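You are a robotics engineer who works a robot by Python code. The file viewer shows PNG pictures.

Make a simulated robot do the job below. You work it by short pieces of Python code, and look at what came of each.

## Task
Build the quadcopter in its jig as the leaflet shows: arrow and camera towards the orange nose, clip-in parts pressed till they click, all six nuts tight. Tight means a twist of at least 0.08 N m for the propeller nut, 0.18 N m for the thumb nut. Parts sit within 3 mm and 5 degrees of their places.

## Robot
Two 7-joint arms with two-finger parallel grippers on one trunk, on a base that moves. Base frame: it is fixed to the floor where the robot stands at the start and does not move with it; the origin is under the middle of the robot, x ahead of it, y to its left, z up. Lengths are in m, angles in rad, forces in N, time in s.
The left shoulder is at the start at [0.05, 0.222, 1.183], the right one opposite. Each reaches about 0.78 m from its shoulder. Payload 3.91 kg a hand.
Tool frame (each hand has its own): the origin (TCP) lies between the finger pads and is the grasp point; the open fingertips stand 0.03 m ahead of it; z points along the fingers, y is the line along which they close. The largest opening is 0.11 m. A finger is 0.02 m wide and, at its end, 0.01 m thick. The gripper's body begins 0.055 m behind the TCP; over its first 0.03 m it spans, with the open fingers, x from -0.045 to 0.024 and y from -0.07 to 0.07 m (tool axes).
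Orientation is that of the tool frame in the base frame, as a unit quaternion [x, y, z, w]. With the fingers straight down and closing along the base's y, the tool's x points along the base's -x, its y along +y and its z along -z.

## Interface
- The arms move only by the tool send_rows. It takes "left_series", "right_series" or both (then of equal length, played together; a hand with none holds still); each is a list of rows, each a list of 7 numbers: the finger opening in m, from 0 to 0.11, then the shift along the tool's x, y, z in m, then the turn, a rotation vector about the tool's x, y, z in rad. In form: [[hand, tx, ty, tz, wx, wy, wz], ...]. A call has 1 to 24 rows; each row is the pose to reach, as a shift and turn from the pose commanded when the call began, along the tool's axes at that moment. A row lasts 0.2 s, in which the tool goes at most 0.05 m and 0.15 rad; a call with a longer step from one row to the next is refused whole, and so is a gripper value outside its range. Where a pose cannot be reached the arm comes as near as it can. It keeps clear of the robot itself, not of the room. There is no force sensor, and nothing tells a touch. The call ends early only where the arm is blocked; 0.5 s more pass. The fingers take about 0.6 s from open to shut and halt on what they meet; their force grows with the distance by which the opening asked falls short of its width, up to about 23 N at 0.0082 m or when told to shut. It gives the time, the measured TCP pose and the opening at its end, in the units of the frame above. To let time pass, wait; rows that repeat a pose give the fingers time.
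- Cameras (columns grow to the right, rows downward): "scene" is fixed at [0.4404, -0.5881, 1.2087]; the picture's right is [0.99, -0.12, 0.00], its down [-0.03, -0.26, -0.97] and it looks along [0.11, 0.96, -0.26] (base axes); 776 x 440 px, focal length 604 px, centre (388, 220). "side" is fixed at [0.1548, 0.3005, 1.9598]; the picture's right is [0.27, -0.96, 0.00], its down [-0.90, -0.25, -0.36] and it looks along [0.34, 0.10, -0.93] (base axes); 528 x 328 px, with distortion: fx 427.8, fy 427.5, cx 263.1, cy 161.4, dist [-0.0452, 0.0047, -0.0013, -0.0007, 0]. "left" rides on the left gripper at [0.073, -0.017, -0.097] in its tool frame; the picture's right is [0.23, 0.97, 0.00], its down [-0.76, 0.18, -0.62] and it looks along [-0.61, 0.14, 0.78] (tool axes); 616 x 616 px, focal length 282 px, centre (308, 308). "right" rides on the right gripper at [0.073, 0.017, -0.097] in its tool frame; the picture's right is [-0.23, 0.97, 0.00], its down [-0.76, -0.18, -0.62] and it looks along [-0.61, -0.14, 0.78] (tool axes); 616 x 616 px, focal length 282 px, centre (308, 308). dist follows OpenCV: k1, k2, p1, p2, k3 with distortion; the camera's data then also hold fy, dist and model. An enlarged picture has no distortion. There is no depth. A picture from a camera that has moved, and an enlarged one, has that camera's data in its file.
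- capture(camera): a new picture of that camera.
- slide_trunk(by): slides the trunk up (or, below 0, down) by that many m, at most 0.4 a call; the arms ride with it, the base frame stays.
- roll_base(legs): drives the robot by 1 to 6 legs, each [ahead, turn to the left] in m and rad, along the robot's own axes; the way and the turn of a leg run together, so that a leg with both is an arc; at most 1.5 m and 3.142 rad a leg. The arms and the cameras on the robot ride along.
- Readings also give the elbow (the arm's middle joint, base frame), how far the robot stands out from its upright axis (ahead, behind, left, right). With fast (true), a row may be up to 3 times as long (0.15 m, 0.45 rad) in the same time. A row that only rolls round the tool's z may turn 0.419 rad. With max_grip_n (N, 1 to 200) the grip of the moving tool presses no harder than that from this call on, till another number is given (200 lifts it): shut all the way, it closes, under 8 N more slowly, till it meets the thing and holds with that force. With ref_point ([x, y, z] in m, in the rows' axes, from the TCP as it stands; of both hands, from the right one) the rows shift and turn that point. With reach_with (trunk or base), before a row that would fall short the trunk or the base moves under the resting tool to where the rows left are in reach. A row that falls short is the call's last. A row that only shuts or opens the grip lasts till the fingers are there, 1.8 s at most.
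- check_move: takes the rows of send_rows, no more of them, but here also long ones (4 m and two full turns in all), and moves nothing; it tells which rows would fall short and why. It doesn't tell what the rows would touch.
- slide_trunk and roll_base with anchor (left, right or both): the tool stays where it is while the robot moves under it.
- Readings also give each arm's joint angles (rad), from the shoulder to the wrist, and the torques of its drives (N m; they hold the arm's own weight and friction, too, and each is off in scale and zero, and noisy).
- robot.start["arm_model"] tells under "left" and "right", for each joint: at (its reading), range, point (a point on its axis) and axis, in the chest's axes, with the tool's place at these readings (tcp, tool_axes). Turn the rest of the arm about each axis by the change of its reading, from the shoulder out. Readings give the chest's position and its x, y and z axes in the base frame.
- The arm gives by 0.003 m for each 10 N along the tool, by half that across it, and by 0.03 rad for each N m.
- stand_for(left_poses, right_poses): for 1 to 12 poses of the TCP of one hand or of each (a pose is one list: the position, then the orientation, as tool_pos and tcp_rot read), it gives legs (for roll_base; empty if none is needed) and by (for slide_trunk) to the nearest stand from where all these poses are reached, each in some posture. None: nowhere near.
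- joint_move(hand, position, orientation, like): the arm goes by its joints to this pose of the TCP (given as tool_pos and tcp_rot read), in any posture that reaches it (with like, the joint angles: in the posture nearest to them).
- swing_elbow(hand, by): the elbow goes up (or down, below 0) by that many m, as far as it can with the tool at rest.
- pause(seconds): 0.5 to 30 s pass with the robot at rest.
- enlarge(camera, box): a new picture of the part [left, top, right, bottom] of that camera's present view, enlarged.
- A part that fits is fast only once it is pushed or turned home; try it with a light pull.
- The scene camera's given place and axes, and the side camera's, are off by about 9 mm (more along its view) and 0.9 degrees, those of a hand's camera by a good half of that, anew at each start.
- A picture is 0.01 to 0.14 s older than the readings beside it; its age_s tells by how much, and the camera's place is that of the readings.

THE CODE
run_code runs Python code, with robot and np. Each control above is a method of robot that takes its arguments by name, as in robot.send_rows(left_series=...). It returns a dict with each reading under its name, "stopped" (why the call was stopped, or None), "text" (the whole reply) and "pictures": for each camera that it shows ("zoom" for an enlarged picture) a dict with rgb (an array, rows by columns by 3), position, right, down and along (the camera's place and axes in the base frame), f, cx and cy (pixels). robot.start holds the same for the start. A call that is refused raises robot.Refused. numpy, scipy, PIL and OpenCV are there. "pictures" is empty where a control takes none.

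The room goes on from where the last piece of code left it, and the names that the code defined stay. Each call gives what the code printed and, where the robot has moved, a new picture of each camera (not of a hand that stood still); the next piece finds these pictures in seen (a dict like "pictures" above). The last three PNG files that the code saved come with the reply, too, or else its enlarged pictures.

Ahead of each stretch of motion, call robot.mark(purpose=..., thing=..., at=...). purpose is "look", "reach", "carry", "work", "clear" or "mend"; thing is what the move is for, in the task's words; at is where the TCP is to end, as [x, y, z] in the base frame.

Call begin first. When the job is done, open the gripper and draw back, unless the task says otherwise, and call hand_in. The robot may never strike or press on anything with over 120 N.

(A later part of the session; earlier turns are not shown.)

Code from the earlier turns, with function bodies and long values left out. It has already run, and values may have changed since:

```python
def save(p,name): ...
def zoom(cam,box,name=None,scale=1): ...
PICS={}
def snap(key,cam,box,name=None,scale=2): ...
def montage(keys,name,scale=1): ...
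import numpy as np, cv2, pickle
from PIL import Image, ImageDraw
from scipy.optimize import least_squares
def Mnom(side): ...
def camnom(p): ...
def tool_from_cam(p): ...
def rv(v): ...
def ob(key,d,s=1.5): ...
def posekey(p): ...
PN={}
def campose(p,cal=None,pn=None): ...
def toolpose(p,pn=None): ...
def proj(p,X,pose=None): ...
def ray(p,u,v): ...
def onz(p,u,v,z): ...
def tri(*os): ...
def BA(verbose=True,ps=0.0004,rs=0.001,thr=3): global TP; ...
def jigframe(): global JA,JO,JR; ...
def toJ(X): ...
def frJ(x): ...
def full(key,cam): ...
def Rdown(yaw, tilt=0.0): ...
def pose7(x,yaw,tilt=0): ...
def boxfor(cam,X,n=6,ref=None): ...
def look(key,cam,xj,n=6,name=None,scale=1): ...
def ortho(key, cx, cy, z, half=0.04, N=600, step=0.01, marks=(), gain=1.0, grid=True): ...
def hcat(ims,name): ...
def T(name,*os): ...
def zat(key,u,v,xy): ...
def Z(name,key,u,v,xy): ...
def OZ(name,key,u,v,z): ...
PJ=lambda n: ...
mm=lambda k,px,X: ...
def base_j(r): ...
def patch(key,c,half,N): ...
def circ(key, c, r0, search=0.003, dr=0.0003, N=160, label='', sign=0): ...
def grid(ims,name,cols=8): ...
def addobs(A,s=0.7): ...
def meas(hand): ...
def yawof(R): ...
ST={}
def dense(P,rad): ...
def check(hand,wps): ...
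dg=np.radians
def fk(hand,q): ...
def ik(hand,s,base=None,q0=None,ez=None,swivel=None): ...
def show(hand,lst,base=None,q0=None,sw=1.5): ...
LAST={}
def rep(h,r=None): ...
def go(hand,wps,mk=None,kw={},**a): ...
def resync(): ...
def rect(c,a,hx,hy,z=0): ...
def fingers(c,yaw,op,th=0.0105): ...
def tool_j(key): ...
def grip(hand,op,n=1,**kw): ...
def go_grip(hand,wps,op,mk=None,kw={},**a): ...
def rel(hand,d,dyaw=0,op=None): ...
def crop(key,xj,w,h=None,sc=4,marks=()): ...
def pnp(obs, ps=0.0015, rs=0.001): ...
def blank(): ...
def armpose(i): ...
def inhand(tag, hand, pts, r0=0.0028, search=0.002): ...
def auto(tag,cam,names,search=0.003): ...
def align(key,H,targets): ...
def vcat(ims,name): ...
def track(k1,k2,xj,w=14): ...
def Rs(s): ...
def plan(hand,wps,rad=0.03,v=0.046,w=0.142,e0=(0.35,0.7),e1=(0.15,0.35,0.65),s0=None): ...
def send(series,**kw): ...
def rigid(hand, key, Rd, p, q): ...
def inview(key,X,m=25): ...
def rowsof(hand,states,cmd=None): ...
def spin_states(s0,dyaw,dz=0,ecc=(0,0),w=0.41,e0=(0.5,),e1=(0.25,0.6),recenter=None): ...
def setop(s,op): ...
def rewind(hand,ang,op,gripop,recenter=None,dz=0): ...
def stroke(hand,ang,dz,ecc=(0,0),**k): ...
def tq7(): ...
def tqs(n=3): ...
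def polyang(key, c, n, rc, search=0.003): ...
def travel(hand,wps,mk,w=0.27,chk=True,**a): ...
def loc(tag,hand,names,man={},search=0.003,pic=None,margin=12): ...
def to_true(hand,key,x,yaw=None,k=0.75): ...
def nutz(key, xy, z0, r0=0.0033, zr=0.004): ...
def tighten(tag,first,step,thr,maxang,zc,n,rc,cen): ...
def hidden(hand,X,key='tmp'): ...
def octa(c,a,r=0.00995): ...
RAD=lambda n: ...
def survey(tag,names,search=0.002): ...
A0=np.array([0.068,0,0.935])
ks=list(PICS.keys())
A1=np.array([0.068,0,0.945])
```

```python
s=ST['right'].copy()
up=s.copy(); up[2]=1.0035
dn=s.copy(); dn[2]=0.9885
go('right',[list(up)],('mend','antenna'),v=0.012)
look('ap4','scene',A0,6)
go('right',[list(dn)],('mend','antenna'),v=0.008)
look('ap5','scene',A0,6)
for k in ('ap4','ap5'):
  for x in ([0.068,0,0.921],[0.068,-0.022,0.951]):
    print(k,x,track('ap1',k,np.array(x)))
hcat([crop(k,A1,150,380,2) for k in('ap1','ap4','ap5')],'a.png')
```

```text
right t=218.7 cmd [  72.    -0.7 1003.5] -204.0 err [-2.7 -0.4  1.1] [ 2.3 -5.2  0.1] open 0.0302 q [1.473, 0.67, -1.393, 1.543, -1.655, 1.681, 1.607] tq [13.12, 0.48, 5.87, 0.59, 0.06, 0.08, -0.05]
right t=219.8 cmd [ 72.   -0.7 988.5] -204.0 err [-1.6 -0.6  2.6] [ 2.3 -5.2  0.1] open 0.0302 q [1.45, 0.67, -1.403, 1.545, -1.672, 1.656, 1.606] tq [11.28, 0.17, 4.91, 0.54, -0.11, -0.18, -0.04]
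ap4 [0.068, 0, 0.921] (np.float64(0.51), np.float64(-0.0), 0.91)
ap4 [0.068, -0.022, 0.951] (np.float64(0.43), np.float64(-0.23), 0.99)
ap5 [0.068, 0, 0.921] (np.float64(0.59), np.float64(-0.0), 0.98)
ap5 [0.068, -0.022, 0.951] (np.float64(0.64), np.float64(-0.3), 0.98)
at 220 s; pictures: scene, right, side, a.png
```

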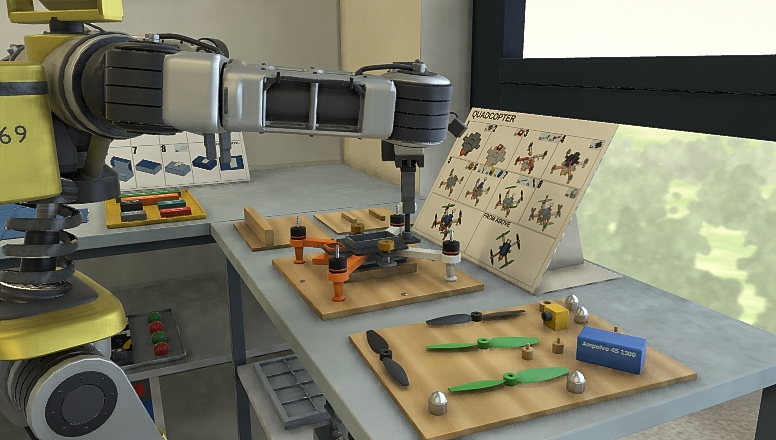

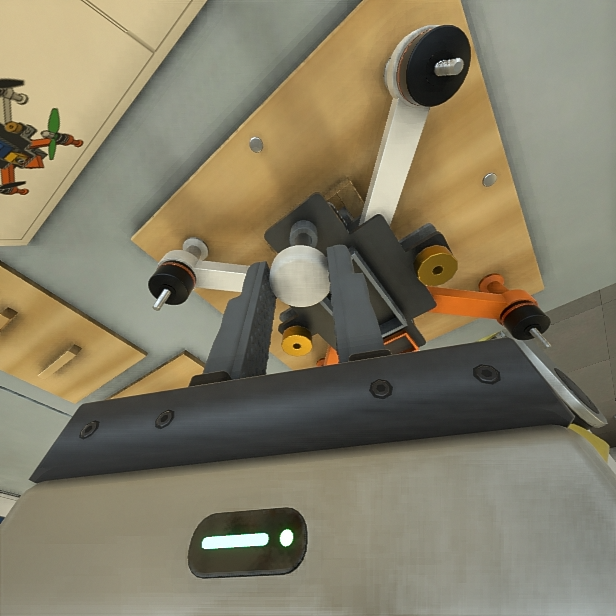

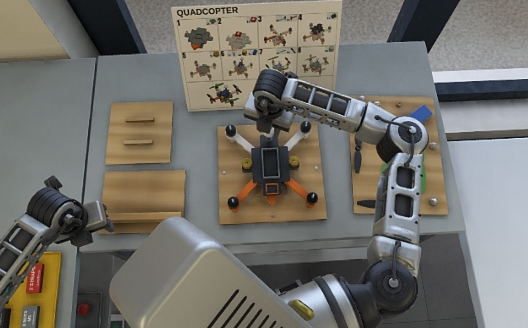

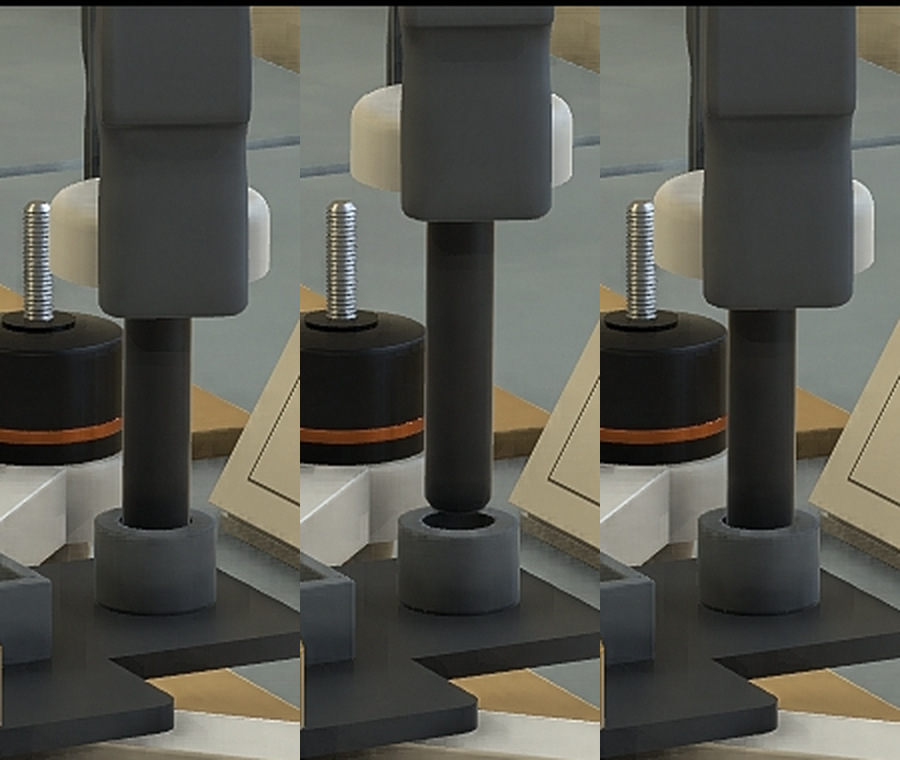

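```python
def setz(hand,z):
    s=ST[hand].copy(); s[2]=z; return list(s)
go('right',[setz('right',0.9800)],('work','antenna'),v=0.005)
look('ap6','scene',A0,6)
go('right',[setz('right',0.9913)],('work','antenna'),v=0.008)
look('ap7','scene',A0,6)
hcat([crop(k,A1,150,380,2) for k in('ap1','ap5','ap6','ap7')],'a.png')
def trk(k1,k2,u,v,w=12,S=20):
    a=np.asarray(PICS[k1]['rgb']).astype(np.float32); b=np.asarray(PICS[k2]['rgb']).astype(np.float32)
    t=cv2.resize(a[v-w:v+w,u-w:u+w],None,fx=4,fy=4,interpolation=cv2.INTER_CUBIC); s=cv2.resize(b[v-w-S:v+w+S,u-w-S:u+w+S],None,fx=4,fy=4,interpolation=cv2.INTER_CUBIC)
    m=cv2.matchTemplate(s,t,cv2.TM_CCOEFF_NORMED); j=np.unravel_index(m.argmax(),m.shape); return j[1]/4-S,S-j[0]/4,round(float(m.max()),2)
uv=proj('ap1',frJ(A1)).round().astype(int); u,v=uv[0]-75+32,uv[1]-190+137
for k in('ap0','ap2','ap3','ap5','ap6','ap7'): print(k,trk('ap1',k,u,v))
```

```text
right t=221.0 cmd [ 72.   -0.7 980. ] -204.0 err [-2.  -1.5 10.8] [  4.5 -10.4   0.1] open 0.0302 q [1.445, 0.674, -1.403, 1.548, -1.677, 1.651, 1.607] tq [5.39, -0.55, 1.52, 0.2, -0.15, -0.61, 0.04]
right t=222.0 cmd [ 72.   -0.7 991.3] -204.0 err [-1.8 -1.2 -0.3] [ 3.  -3.3  0.1] open 0.0302 q [1.449, 0.672, -1.401, 1.546, -1.672, 1.655, 1.607] tq [13.59, 0.23, 6.73, 0.6, -0.53, -0.37, -0.09]
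ap0 (np.float64(0.5), np.float64(0.0), 0.93)
ap2 (np.float64(1.0), np.float64(0.0), 0.92)
ap3 (np.float64(1.75), np.float64(15.0), 0.91)
ap5 (np.float64(1.5), np.float64(10.0), 0.88)
ap6 (np.float64(1.5), np.float64(0.0), 0.92)
ap7 (np.float64(1.0), np.float64(0.0), 0.92)
at 222 s; pictures: scene, side, a.png
```

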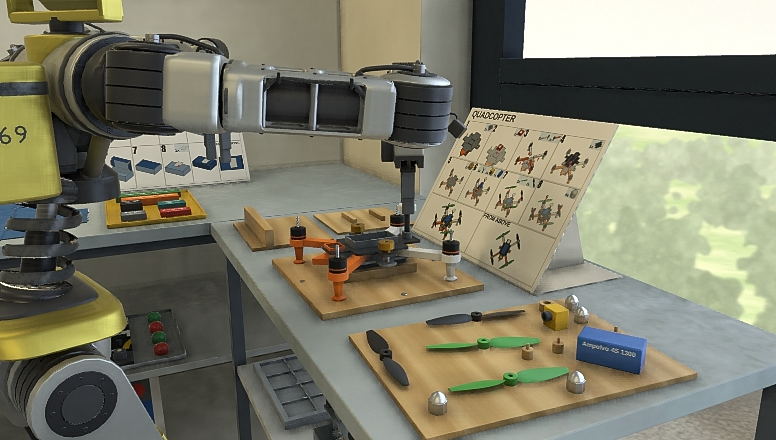

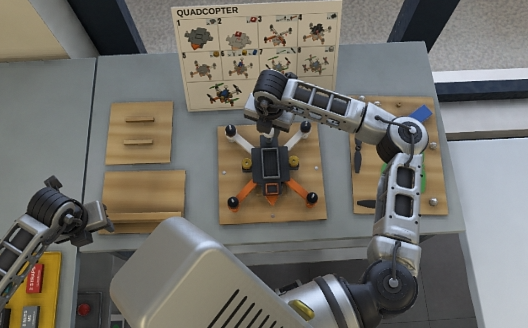

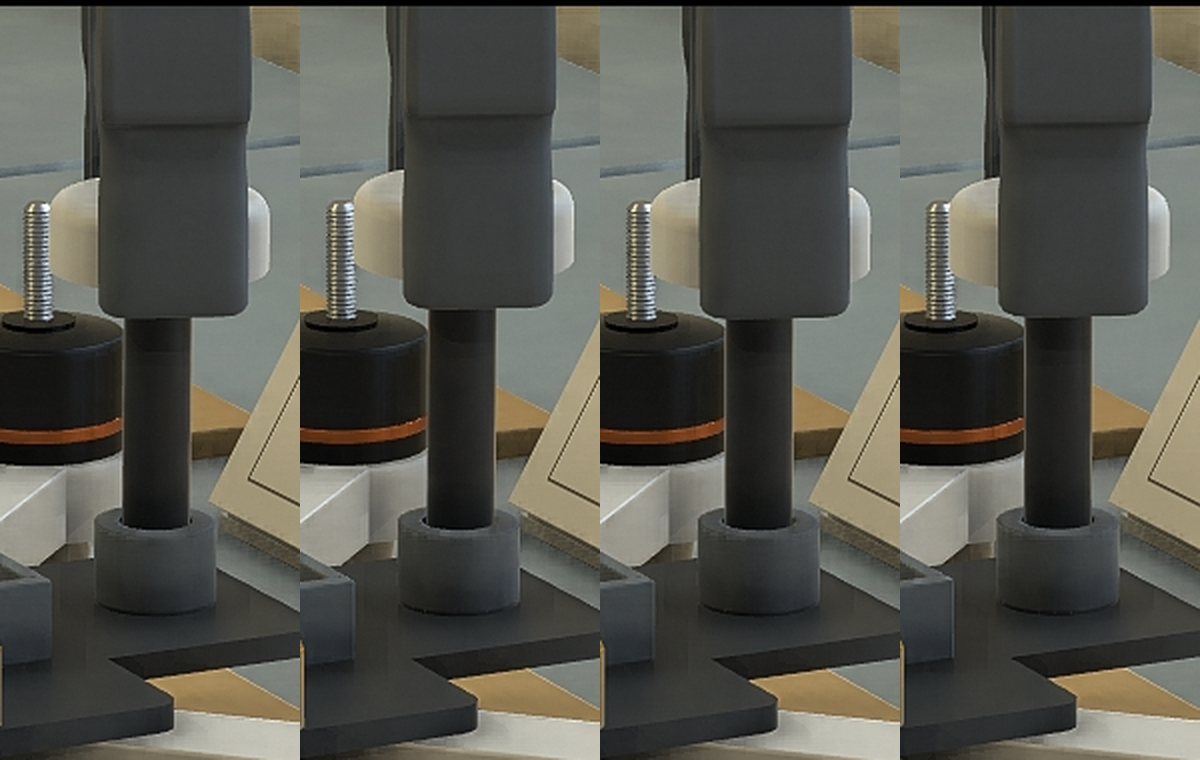

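```python
go('right',[setz('right',0.9919)],('work','antenna'),v=0.008,e0=(),e1=())
look('ap8','scene',A0,6)
print(trk('ap1','ap8',u,v))
hcat([crop(k,A1,150,380,2) for k in('ap1','ap8')],'a.png')
```

```text
right t=222.5 cmd [ 72.   -0.7 991.9] -204.0 err [-1.8 -1.1 -0.9] [ 3.7 -1.5  0.1] open 0.0302 q [1.447, 0.672, -1.401, 1.545, -1.67, 1.655, 1.606] tq [16.2, 0.86, 7.66, 0.32, -0.42, -0.05, 0.0]
(np.float64(1.0), np.float64(0.0), 0.91)
at 223 s; pictures: scene, side, a.png
```

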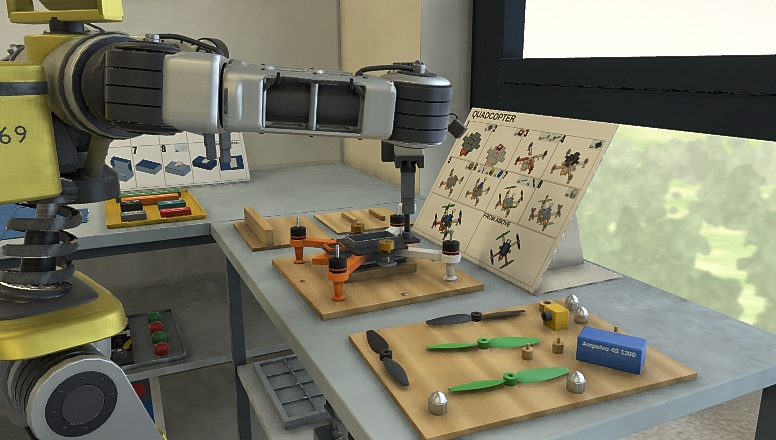

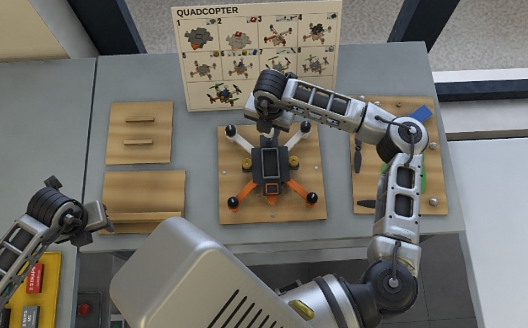

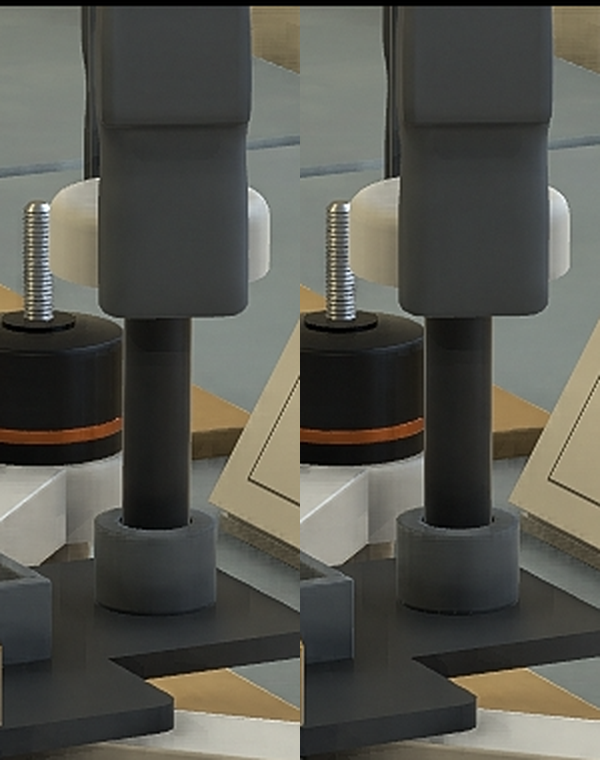

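```python
s=ST['right'].copy(); s[2]=0.989
robot.mark(purpose='clear',thing='antenna',at=[round(float(v),4) for v in frJ(s[:3])])
s2=s.copy(); s2[4]=0.048
send({'right':[s,s2]})
wps=[[0.072,-0.001,1.030,dg(-204),0.048],[0.125,-0.22,1.02,dg(-188),0.048],[0.1395,-0.3138,0.96,dg(-182.4),0.046],[0.1395,-0.3138,0.897,dg(-182.4),0.046]]
travel('right',wps,('reach','camera'),rad=[0.012,0.06,0.03,0.03])
look('C61','scene',[0.1383,-0.3138,0.875],6)
look('ap9','scene',A0,6)
print('antenna',trk('ap1','ap9',uv[0]-75+30,uv[1]-190+132,w=8))
snap('R61','right',[200,160,400,360],None,1)
hcat([crop('C61',[0.1383,-0.3138,0.885],400,400,1),crop('ap9',A1,150,380,1),Image.fromarray(np.asarray(PICS['R61']['rgb']).astype(np.uint8))],'a.png')
```

```text
right t=223.2 cmd [ 72.   -0.7 989. ] -204.0 err [ 0.4 -1.5  0.7] [ 3.7 -1.5  0.1] open 0.0482 q [1.445, 0.674, -1.401, 1.541, -1.672, 1.653, 1.602] tq [13.48, -0.12, 5.75, 0.41, -0.06, 0.11, 0.1]
right t=226.2 cmd [ 139.5 -313.8  897. ] -182.4 err [ 1.6  1.1 -0.6] [ 3.2 -4.7  0.3] open 0.0464 q [1.241, 1.164, -1.422, 1.176, -1.63, 1.372, 0.379] tq [9.56, 3.58, 4.83, 0.51, -0.01, -0.01, 0.01]
antenna (np.float64(1.25), np.float64(-2.0), 0.72)
at 226 s; pictures: scene, right, side, a.png
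```

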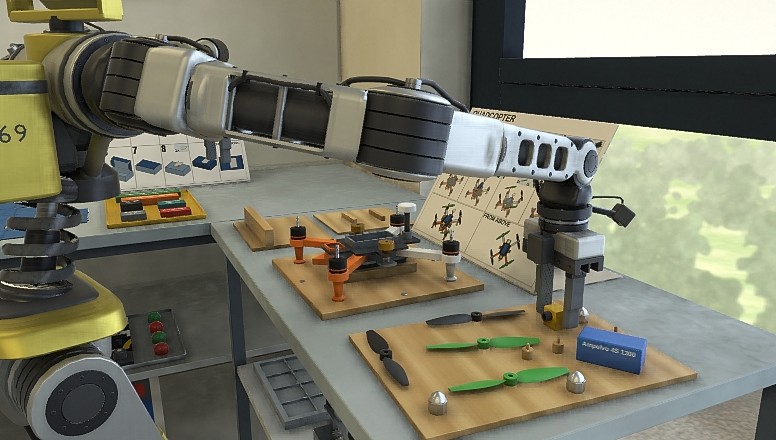

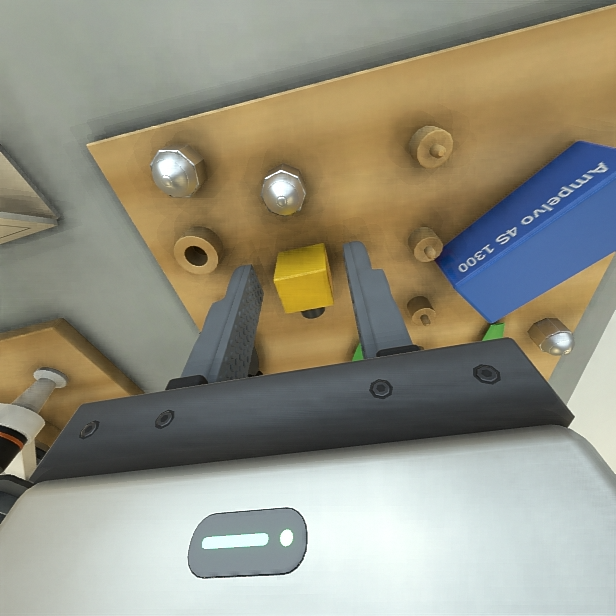

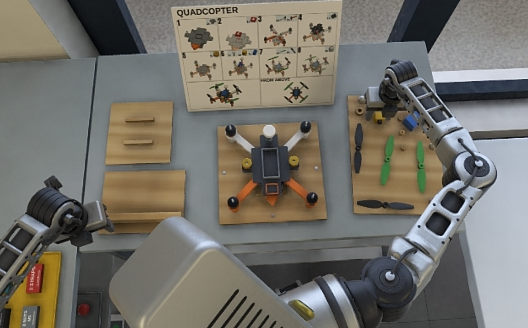

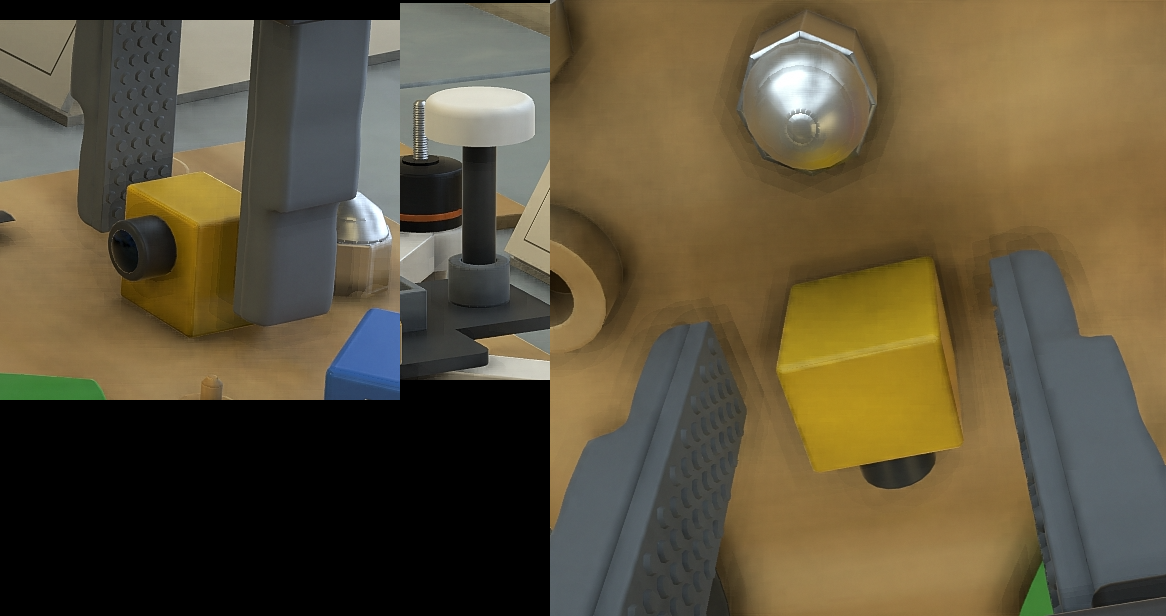

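```python
A=loc('R62','right',['peg1','peg2','peg3'],pic='b.png')
snap('R62s','right',[250,220,370,340],None,1)
snap('R62b','right',[410,125,616,331],None,1)
t,y,w=tool_j('R62s')
I1=ortho('R62s',0.1383,-0.3138,0.885,0.03,500,0.01,[rect([0.1383,-0.3138],dg(-2.4),0.011,0.013)]+fingers(t,y,0.0464))
I2=ortho('R62b',0.129,-0.422,0.889,0.055,600,0.01,[rect([0.129,-0.422],dg(-57),0.036,0.017)],gain=1.3)
hcat([I1,I2],'a.png')
```

```text
['peg1', 'peg2'] pnp [-3.77 -2.1  -7.3   0.18 -0.39 -1.24] res [1.8 3. ]
tool [ 137.54 -315.26  889.44] minus cmd [-1.96 -1.46 -7.56] dyaw -0.24 tilt [ 3.5 -6.4]
at 226 s; pictures: b.png, a.png
```

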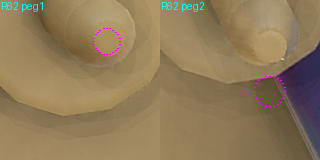

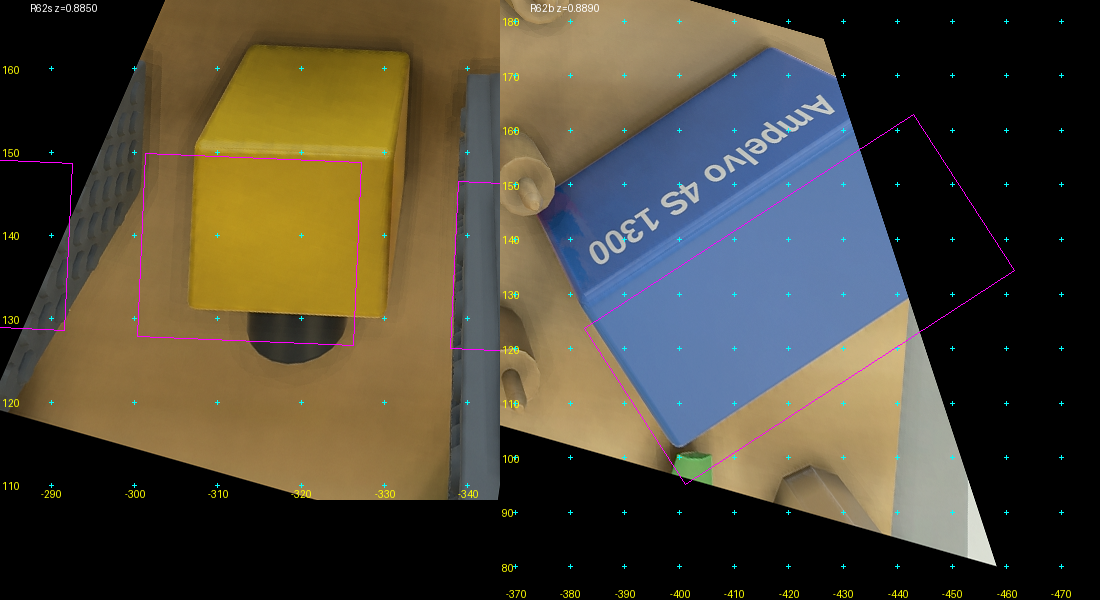

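```python
PN.pop(posekey(PICS['R62s']),None)
t,y,w=tool_j('R62s'); print(t*1000,np.degrees(y),w)
ims=[ortho(k,*PJ(n),0.008,300,0.002,[np.r_[PJ(n)[:2],0.0013]]) for k,n in(('R62_0','peg1'),('R62_1','peg2'))]
I1=ortho('R62s',0.1383,-0.3138,0.885,0.03,500,0.01,[rect([0.1383,-0.3138],dg(-2.4),0.011,0.013)]+fingers(t,y,0.0464))
hcat(ims+[I1],'a.png')
```

```text
[ 141.79036484 -314.50545947  896.74002039] 177.4266063215714 [ 0.00343585 -0.00601564  0.00001084]
at 226 s; pictures: a.png
```

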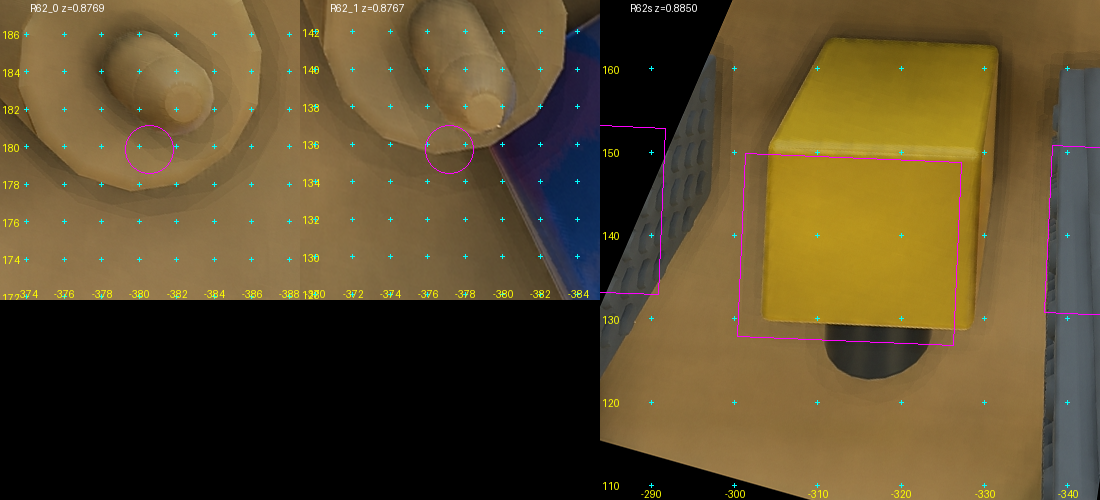

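```python
ims=survey('S16',['tnL','tnR'])
look('S16cs','side',[-0.04,0,0.917],6)
look('S16bb','side',[0.0,0,0.92],4)
look('C62','scene',[-0.05,0,0.92],6)
a=PJ('tnL');b=PJ('tnR'); FC=(a+b)/2; FY=np.arctan2(-(a-b)[0],(a-b)[1]); print(FC*1000,np.degrees(FY))
cs=FC[:2]+(rv([0,0,FY])@[-0.068,0,0])[:2]
I1=ortho('S16cs',-0.068,0,0.9167,0.025,500,0.005,[rect(cs,FY,0.0115,0.0135)],gain=1.4)
I2=ortho('S16bb',0,0,0.9237,0.05,500,0.01,[rect(FC,FY,0.03725,0.0185),rect(FC,FY,0.04,0.0215)],gain=1.6)
hcat([I1,I2],'a.png')
crop('C62',[-0.05,0,0.92],500,300,2,[frJ(toJ(frJ(rect(cs,FY,0.0115,0.0135,0.9167))))*0+rect(cs,FY,0.0115,0.0135,0.9167),rect(FC,FY,0.03725,0.0185,0.9237)]).save('b.png')
```

```text
tnL [  0.57  60.12 929.8 ] r 3.31
tnR [  0.39 -59.88 929.8 ] r 3.3
[  0.47936898   0.11765109 929.8       ] -0.0873962736847539
at 226 s; pictures: a.png, b.png
```

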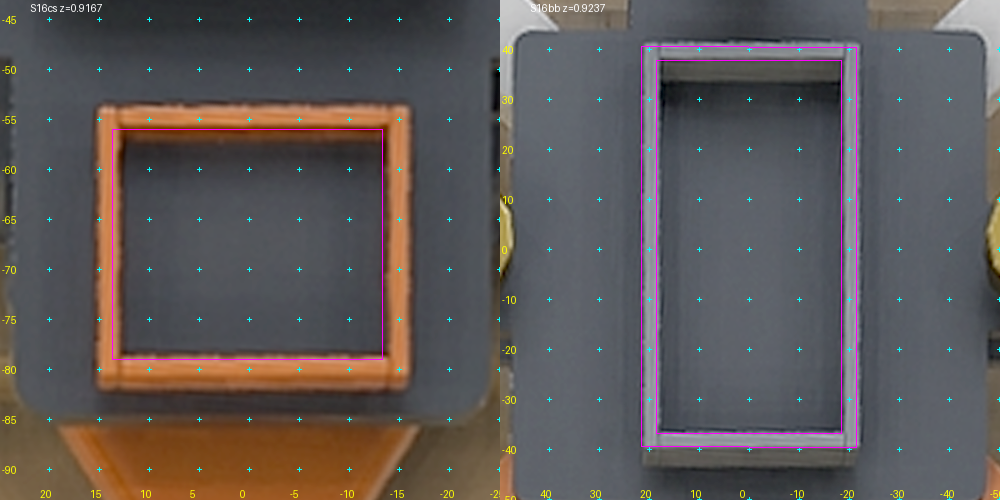

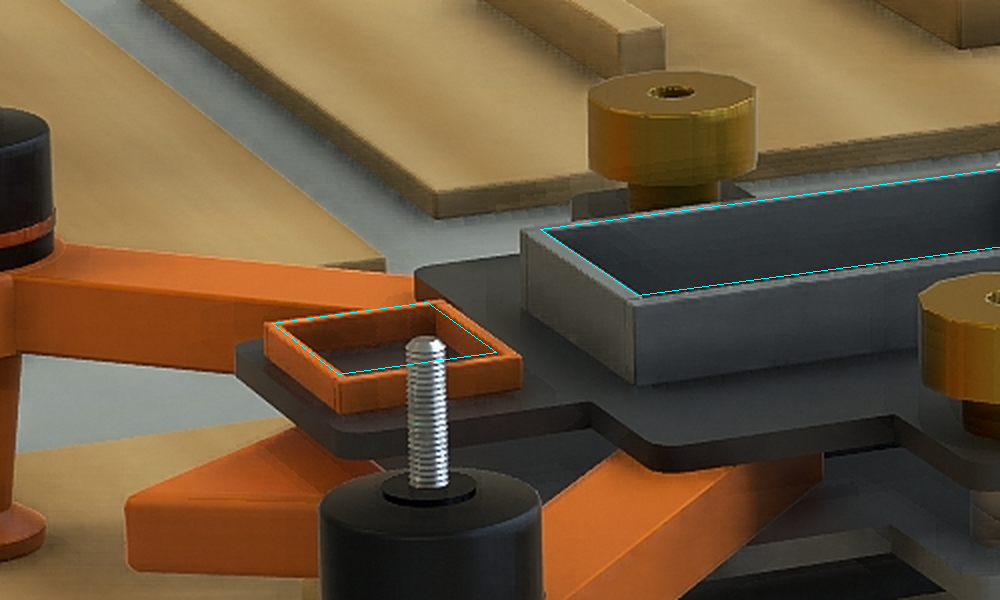

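```python
s=np.array(rel('right',[-1.5,-1.5,0],0,0.034)); robot.mark(purpose='reach',thing='camera',at=[round(float(v),4) for v in frJ(s[:3])])
send({'right':[s,setop(s,0.0)]})
grip('right',0.0) if LAST['r']['right_opening']>0.028 else None
s=ST['right']
wps=[[s[0],s[1],0.955,None,None],[0.06,-0.2,0.998,dg(-181),None],[-0.066,0.0,0.998,dg(-180),None],[-0.066,0.0,0.9615,dg(-180),None]]
travel('right',wps,('carry','camera'),rad=[0.03,0.05,0.025,0.03])
look('C63','scene',[-0.068,0,0.93],6)
A=loc('R63','right',['scN','scF','scL','scR','tnL','tnR'],pic='b.png')
snap('R63s','right',[250,220,370,340],None,1)
hcat([crop('C63',[-0.068,0,0.93],300,300,2),Image.fromarray(np.asarray(PICS['R63s']['rgb']).astype(np.uint8))],'a.png')
```

```text
right t=227.1 cmd [ 138.  -315.3  897. ] -182.4 err [0.2 0.2 1.6] [ 3.2 -4.7  0.3] open 0.0249 q [1.239, 1.176, -1.421, 1.196, -1.63, 1.372, 0.384] tq [9.72, 3.54, 5.58, 0.33, 0.04, -0.05, -0.01]
right t=230.1 cmd [-66.    0.  961.5] -180.0 err [-2.2 -1.7  2.1] [ 1.3 -4.3  0.8] open 0.0249 q [1.381, 0.775, -1.466, 2.101, -1.707, 1.613, 1.646] tq [9.63, 0.59, 4.95, 1.03, -0.11, -0.05, 0.04]
['scN', 'scL', 'scR', 'tnL', 'tnR'] pnp [-2.96  1.31  0.09  0.46 -5.09  0.07] res [15.   1.1  0.1  2.3  1.2]
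tool [-69.37  -1.   962.87] minus cmd [-3.37 -1.    1.37] dyaw -0.22 tilt [-0.5 -8.2]
at 230 s; pictures: scene, right, side, b.png, a.png
```

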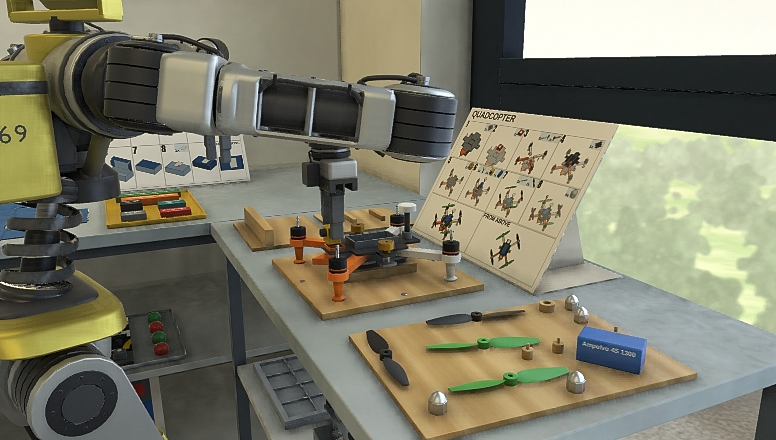

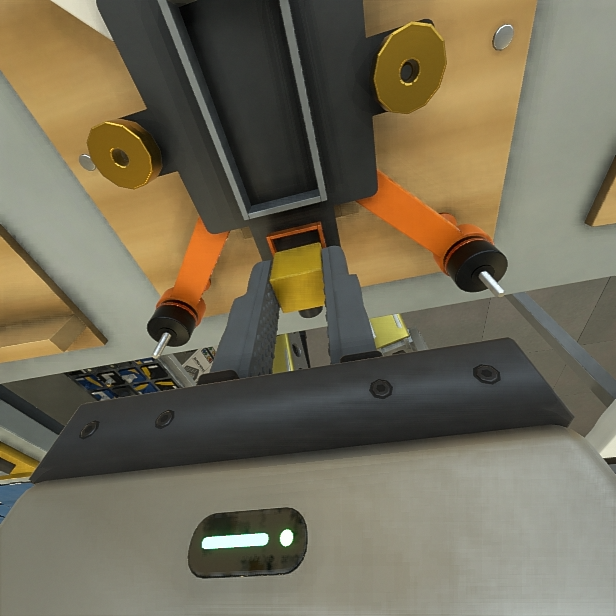

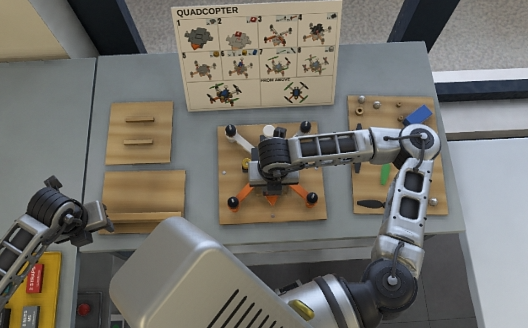

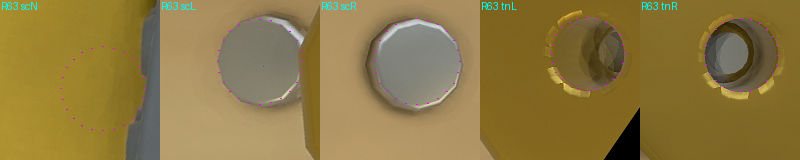

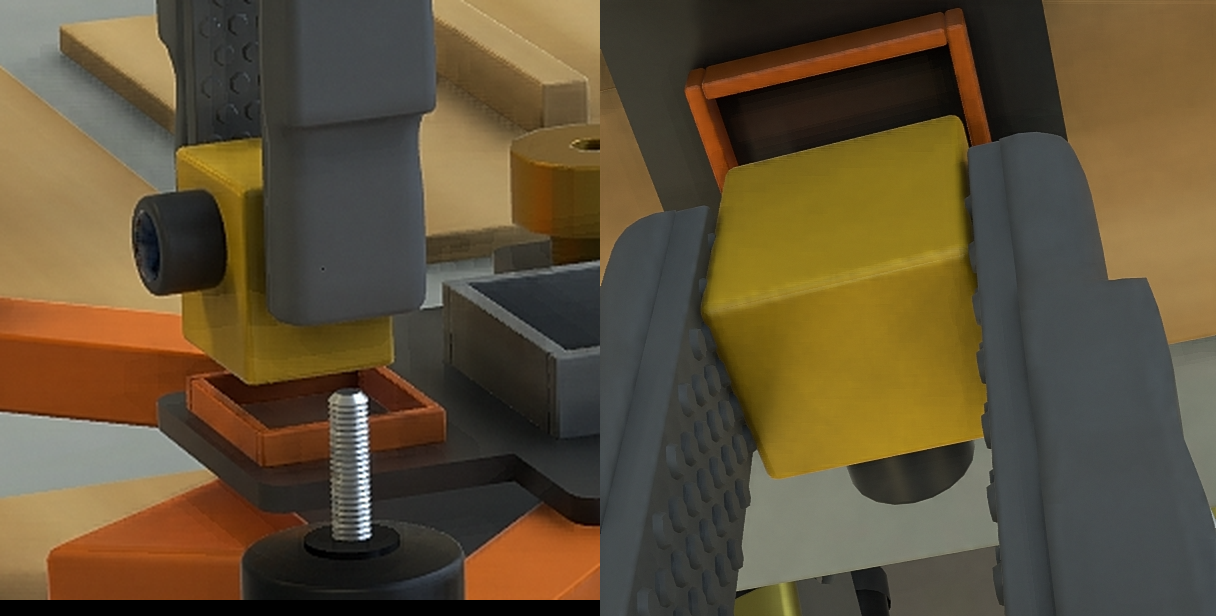

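```python
A=loc('R63','right',['scL','scR','tnL','tnR'])
def boxpts(x,d):
    R=rv([x[4] if len(x)>4 else 0,x[5] if len(x)>5 else 0,0])@rv([0,0,x[3]])
    return lambda sx,sy,sz: np.array(x[:3])+R@np.array([sx*d[0]/2,sy*d[1]/2,sz*d[2]])
def boxdraw(key,x,d,im,extra=()):
    f=boxpts(x,d); D=ImageDraw.Draw(im)
    for sz in(0,1): D.line([tuple(proj(key,frJ(f(a,b,sz)))-.5) for a,b in[(1,1),(1,-1),(-1,-1),(-1,1),(1,1)]],fill=(255,0,255))
    for a,b in[(1,1),(1,-1),(-1,-1),(-1,1)]: D.line([tuple(proj(key,frJ(f(a,b,sz)))-.5) for sz in(0,1)],fill=(255,0,255))
    for m in extra: D.line([tuple(q-.5) for q in proj(key,frJ(m))],fill=(0,255,255))
    return im
def boxfit(obs,x0,d0,freed=True):
    def res(p):
        f=boxpts(p[:6],p[6:9]); return np.concatenate([(proj(k,frJ(f(*c)))-uv)/PICS[k]['scale'] for k,c,uv in obs]+[(p[6:9]-d0)/(0.0005 if freed else 0.00002),p[4:6]/0.01])
    o=least_squares(res,np.r_[x0,0,0,d0],x_scale=1e-3); p=o.x
    print('box',(p[:3]*1000).round(2),'yaw',np.degrees(p[3]).round(2),'tilt',np.degrees(p[4:6]).round(2),'dims',(p[6:]*1000).round(2),'res',np.abs(res(p)).round(1)[:2*len(obs)]); return p
crop('C63',[-0.068,0,0.93],300,300,2)
obs=[('C63c',(-1,-1,0),(245,386)),('C63c',(1,-1,0),(395,366)),('C63c',(-1,1,0),(181,338)),('C63c',(-1,1,1),(175,147)),
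     ('R63s',(1,1,0),(126,169)),('R63s',(1,-1,0),(362,112)),('R63s',(1,1,1),(102,314)),('R63s',(-1,1,1),(172,481))]
p=boxfit(obs,[-0.07,-0.001,0.923,0],np.array([0.022,0.026,0.027]))
cs=np.array([-0.0674,-0.00045]); seat=[rect(cs,FY,0.0115,0.0135,0.9167),rect(cs,FY,0.014,0.0156,0.9167)]
img=lambda k:Image.fromarray(np.asarray(PICS[k]['rgb']).astype(np.uint8))
hcat([boxdraw('C63c',p[:6],p[6:],crop('C63',[-0.068,0,0.93],300,300,2),seat),boxdraw('R63s',p[:6],p[6:],img('R63s'),seat)],'a.png')
```

```text
['scL', 'scR', 'tnL', 'tnR'] pnp [-2.88  1.28  0.32  0.05 -3.25  0.49] res [2.5 1.  1.6 0.5]
tool [-69.31  -1.05 963.1 ] minus cmd [-3.31 -1.05  1.6 ] dyaw -0.2 tilt [-0.3 -6.3]
box [-70.85  -1.33 923.32] yaw 0.87 tilt [ 0.46 -0.7 ] dims [21.22 25.84 27.47] res [1.7 0.7 0.9 0.5 0.5 0.  0.5 0.6 0.2 0.4 0.  0.3 0.2 1.3 0.1 1.2]
at 230 s; pictures: a.png
```

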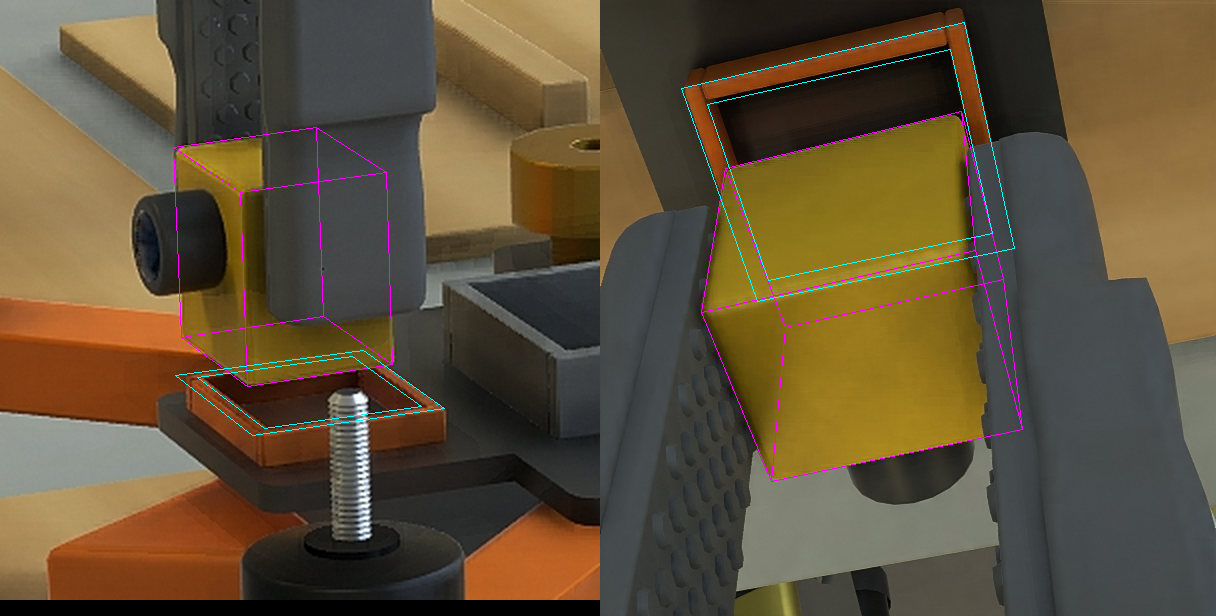

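```python
I=img('R63s').crop((60,0,400,200)).resize((1020,600),Image.LANCZOS); I=Image.fromarray((255*(np.asarray(I)/255.)**0.7).astype(np.uint8)); I.save('a.png')
crop('C63',[-0.068,0,0.915],110,70,9).save('b.png')
```

```text
at 230 s; pictures: a.png, b.png
```

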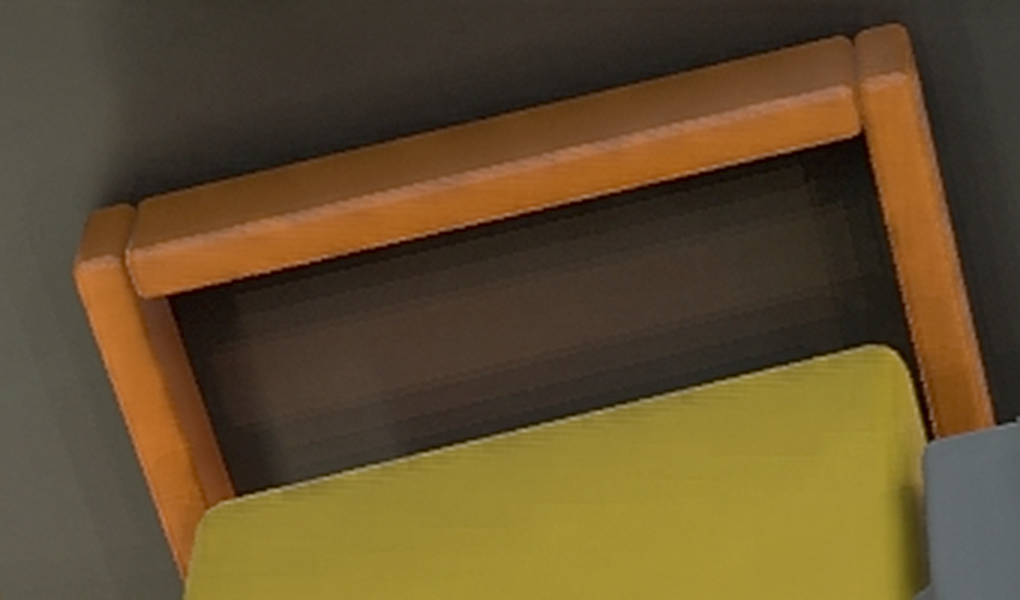

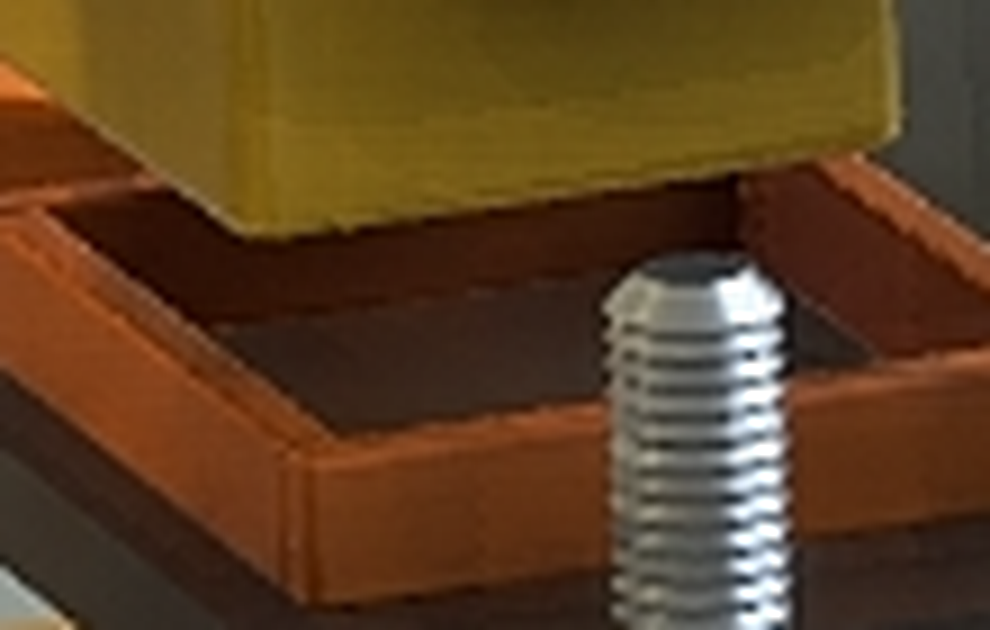

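```python
crop('C63',[-0.068,0,0.93],300,300,2)
h=lambda u,v:(60+u/3,v/3)
obs=[('C63c',(-1,1,1),(185,376)),('C63c',(-1,-1,1),(262,437)),('C63c',(1,-1,1),(446,407)),('C63c',(-1,-1,0),(262,467)),('C63c',(1,-1,0),(446,440)),
     ('R63s',(1,1,1),h(73,265)),('R63s',(1,1,0),h(90,208)),('R63s',(1,-1,1),h(915,72)),('R63s',(1,-1,0),h(905,20))]
q=boxfit(obs,[-0.068,0,0.9117,0],np.array([0.0275,0.0312,0.005]))
print('shift',((q[:3]-p[:3])*1000).round(2),np.degrees(q[3]-p[3]))
for nm,uv_ in (('inL',h(143,299)),('inR',h(866,133))): OZ(nm,'R63s',*uv_,0.9167)
for nm,uv_ in (('camL',(126,169)),('camR',(362,112))): OZ(nm,'R63s',*uv_,p[2])
hcat([boxdraw('C63c',q[:6],q[6:],crop('C63',[-0.068,0,0.93],300,300,2)),boxdraw('R63s',q[:6],q[6:],img('R63s'))],'a.png')
```

```text
box [-66.76  -0.57 912.05] yaw -0.09 tilt [-0.03 -0.49] dims [26.88 30.78  4.71] res [0.1 0.1 0.8 1.2 0.7 0.3 0.1 0.3 0.2 0.1 0.3 0.1 0.5 0.3 0.7 0.3 1.  0.6]
shift [  4.09   0.76 -11.27] -0.9643770958784422
inL [-55.2  12.9 916.7]
inR [-55.3 -13.9 916.7]
camL [-60.5  11.8 923.3]
camR [-60.  -14.1 923.3]
at 230 s; pictures: a.png
```

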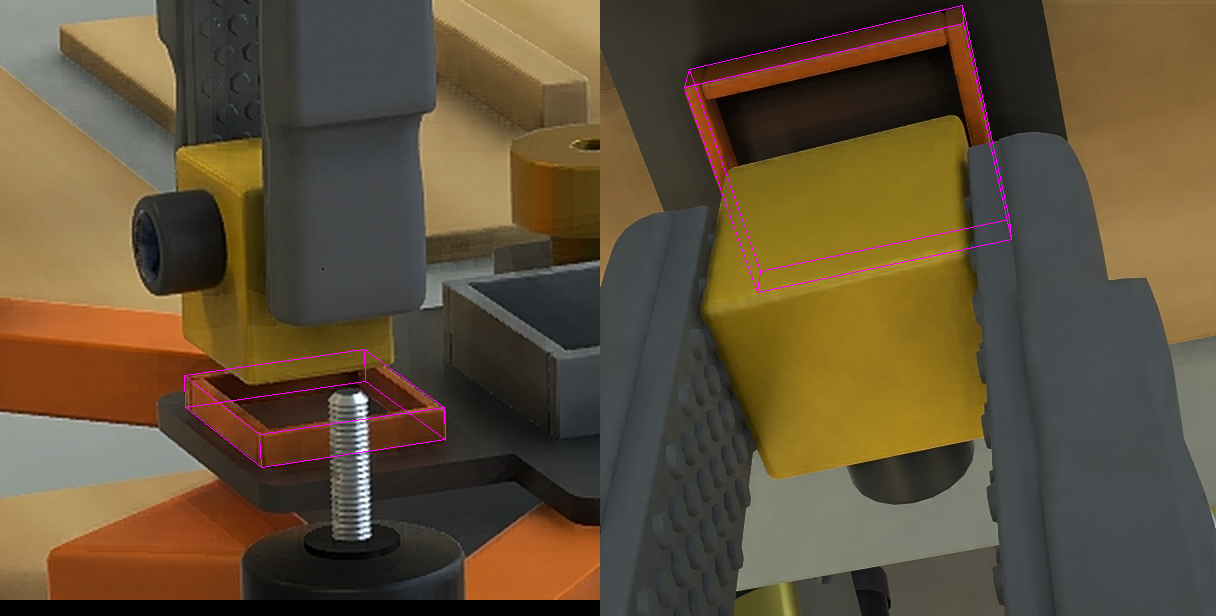

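```python
go('right',[rel('right',[3.9,0.7,-4.5],-0.6)],('carry','camera'),v=0.006)
look('C64','scene',[-0.068,0,0.93],6)
A=loc('R64','right',['scL','scR','tnL','tnR'])
snap('R64s','right',[250,220,370,340],None,1)
def carried(p,k0,k1):
    R0,t0=toolpose(PICS[k0]); R1,t1=toolpose(PICS[k1]); x=toJ(t1+R1@R0.T@(frJ(p[:3])-t0)); o=np.array(p).copy(); o[:3]=x; o[3]+=(yawof(R1)-yawof(R0)+np.pi)%(2*np.pi)-np.pi; return o
p2=carried(p,'R63s','R64s'); print('camera',(p2[:3]*1000).round(2),np.degrees(p2[3]))
c=crop('C64',[-0.068,0,0.93],300,300,2)
hcat([boxdraw('C64c',q[:6],q[6:],boxdraw('C64c',p2[:6],p2[6:],c)),boxdraw('R64s',q[:6],q[6:],img('R64s'))],'a.png')
```

```text
right t=231.0 cmd [-62.1   0.7 957. ] -180.6 err [-1.8 -1.   2.2] [ 1.3 -4.3  1.1] open 0.0249 q [1.372, 0.771, -1.47, 2.08, -1.717, 1.604, 1.635] tq [10.01, 0.25, 5.71, 1.01, -0.07, 0.03, 0.06]
['scL', 'scR', 'tnL', 'tnR'] pnp [-1.96  0.39  0.4  -0.44 -3.44 -0.83] res [3.7 0.7 1.  0.8]
tool [-64.04  -0.2  958.79] minus cmd [-1.94 -0.9   1.79] dyaw -0.1 tilt [ 1.3 -5.2]
camera [-65.63  -0.4  919.01] 0.3748899928640685
at 231 s; pictures: scene, right, side, a.png
```

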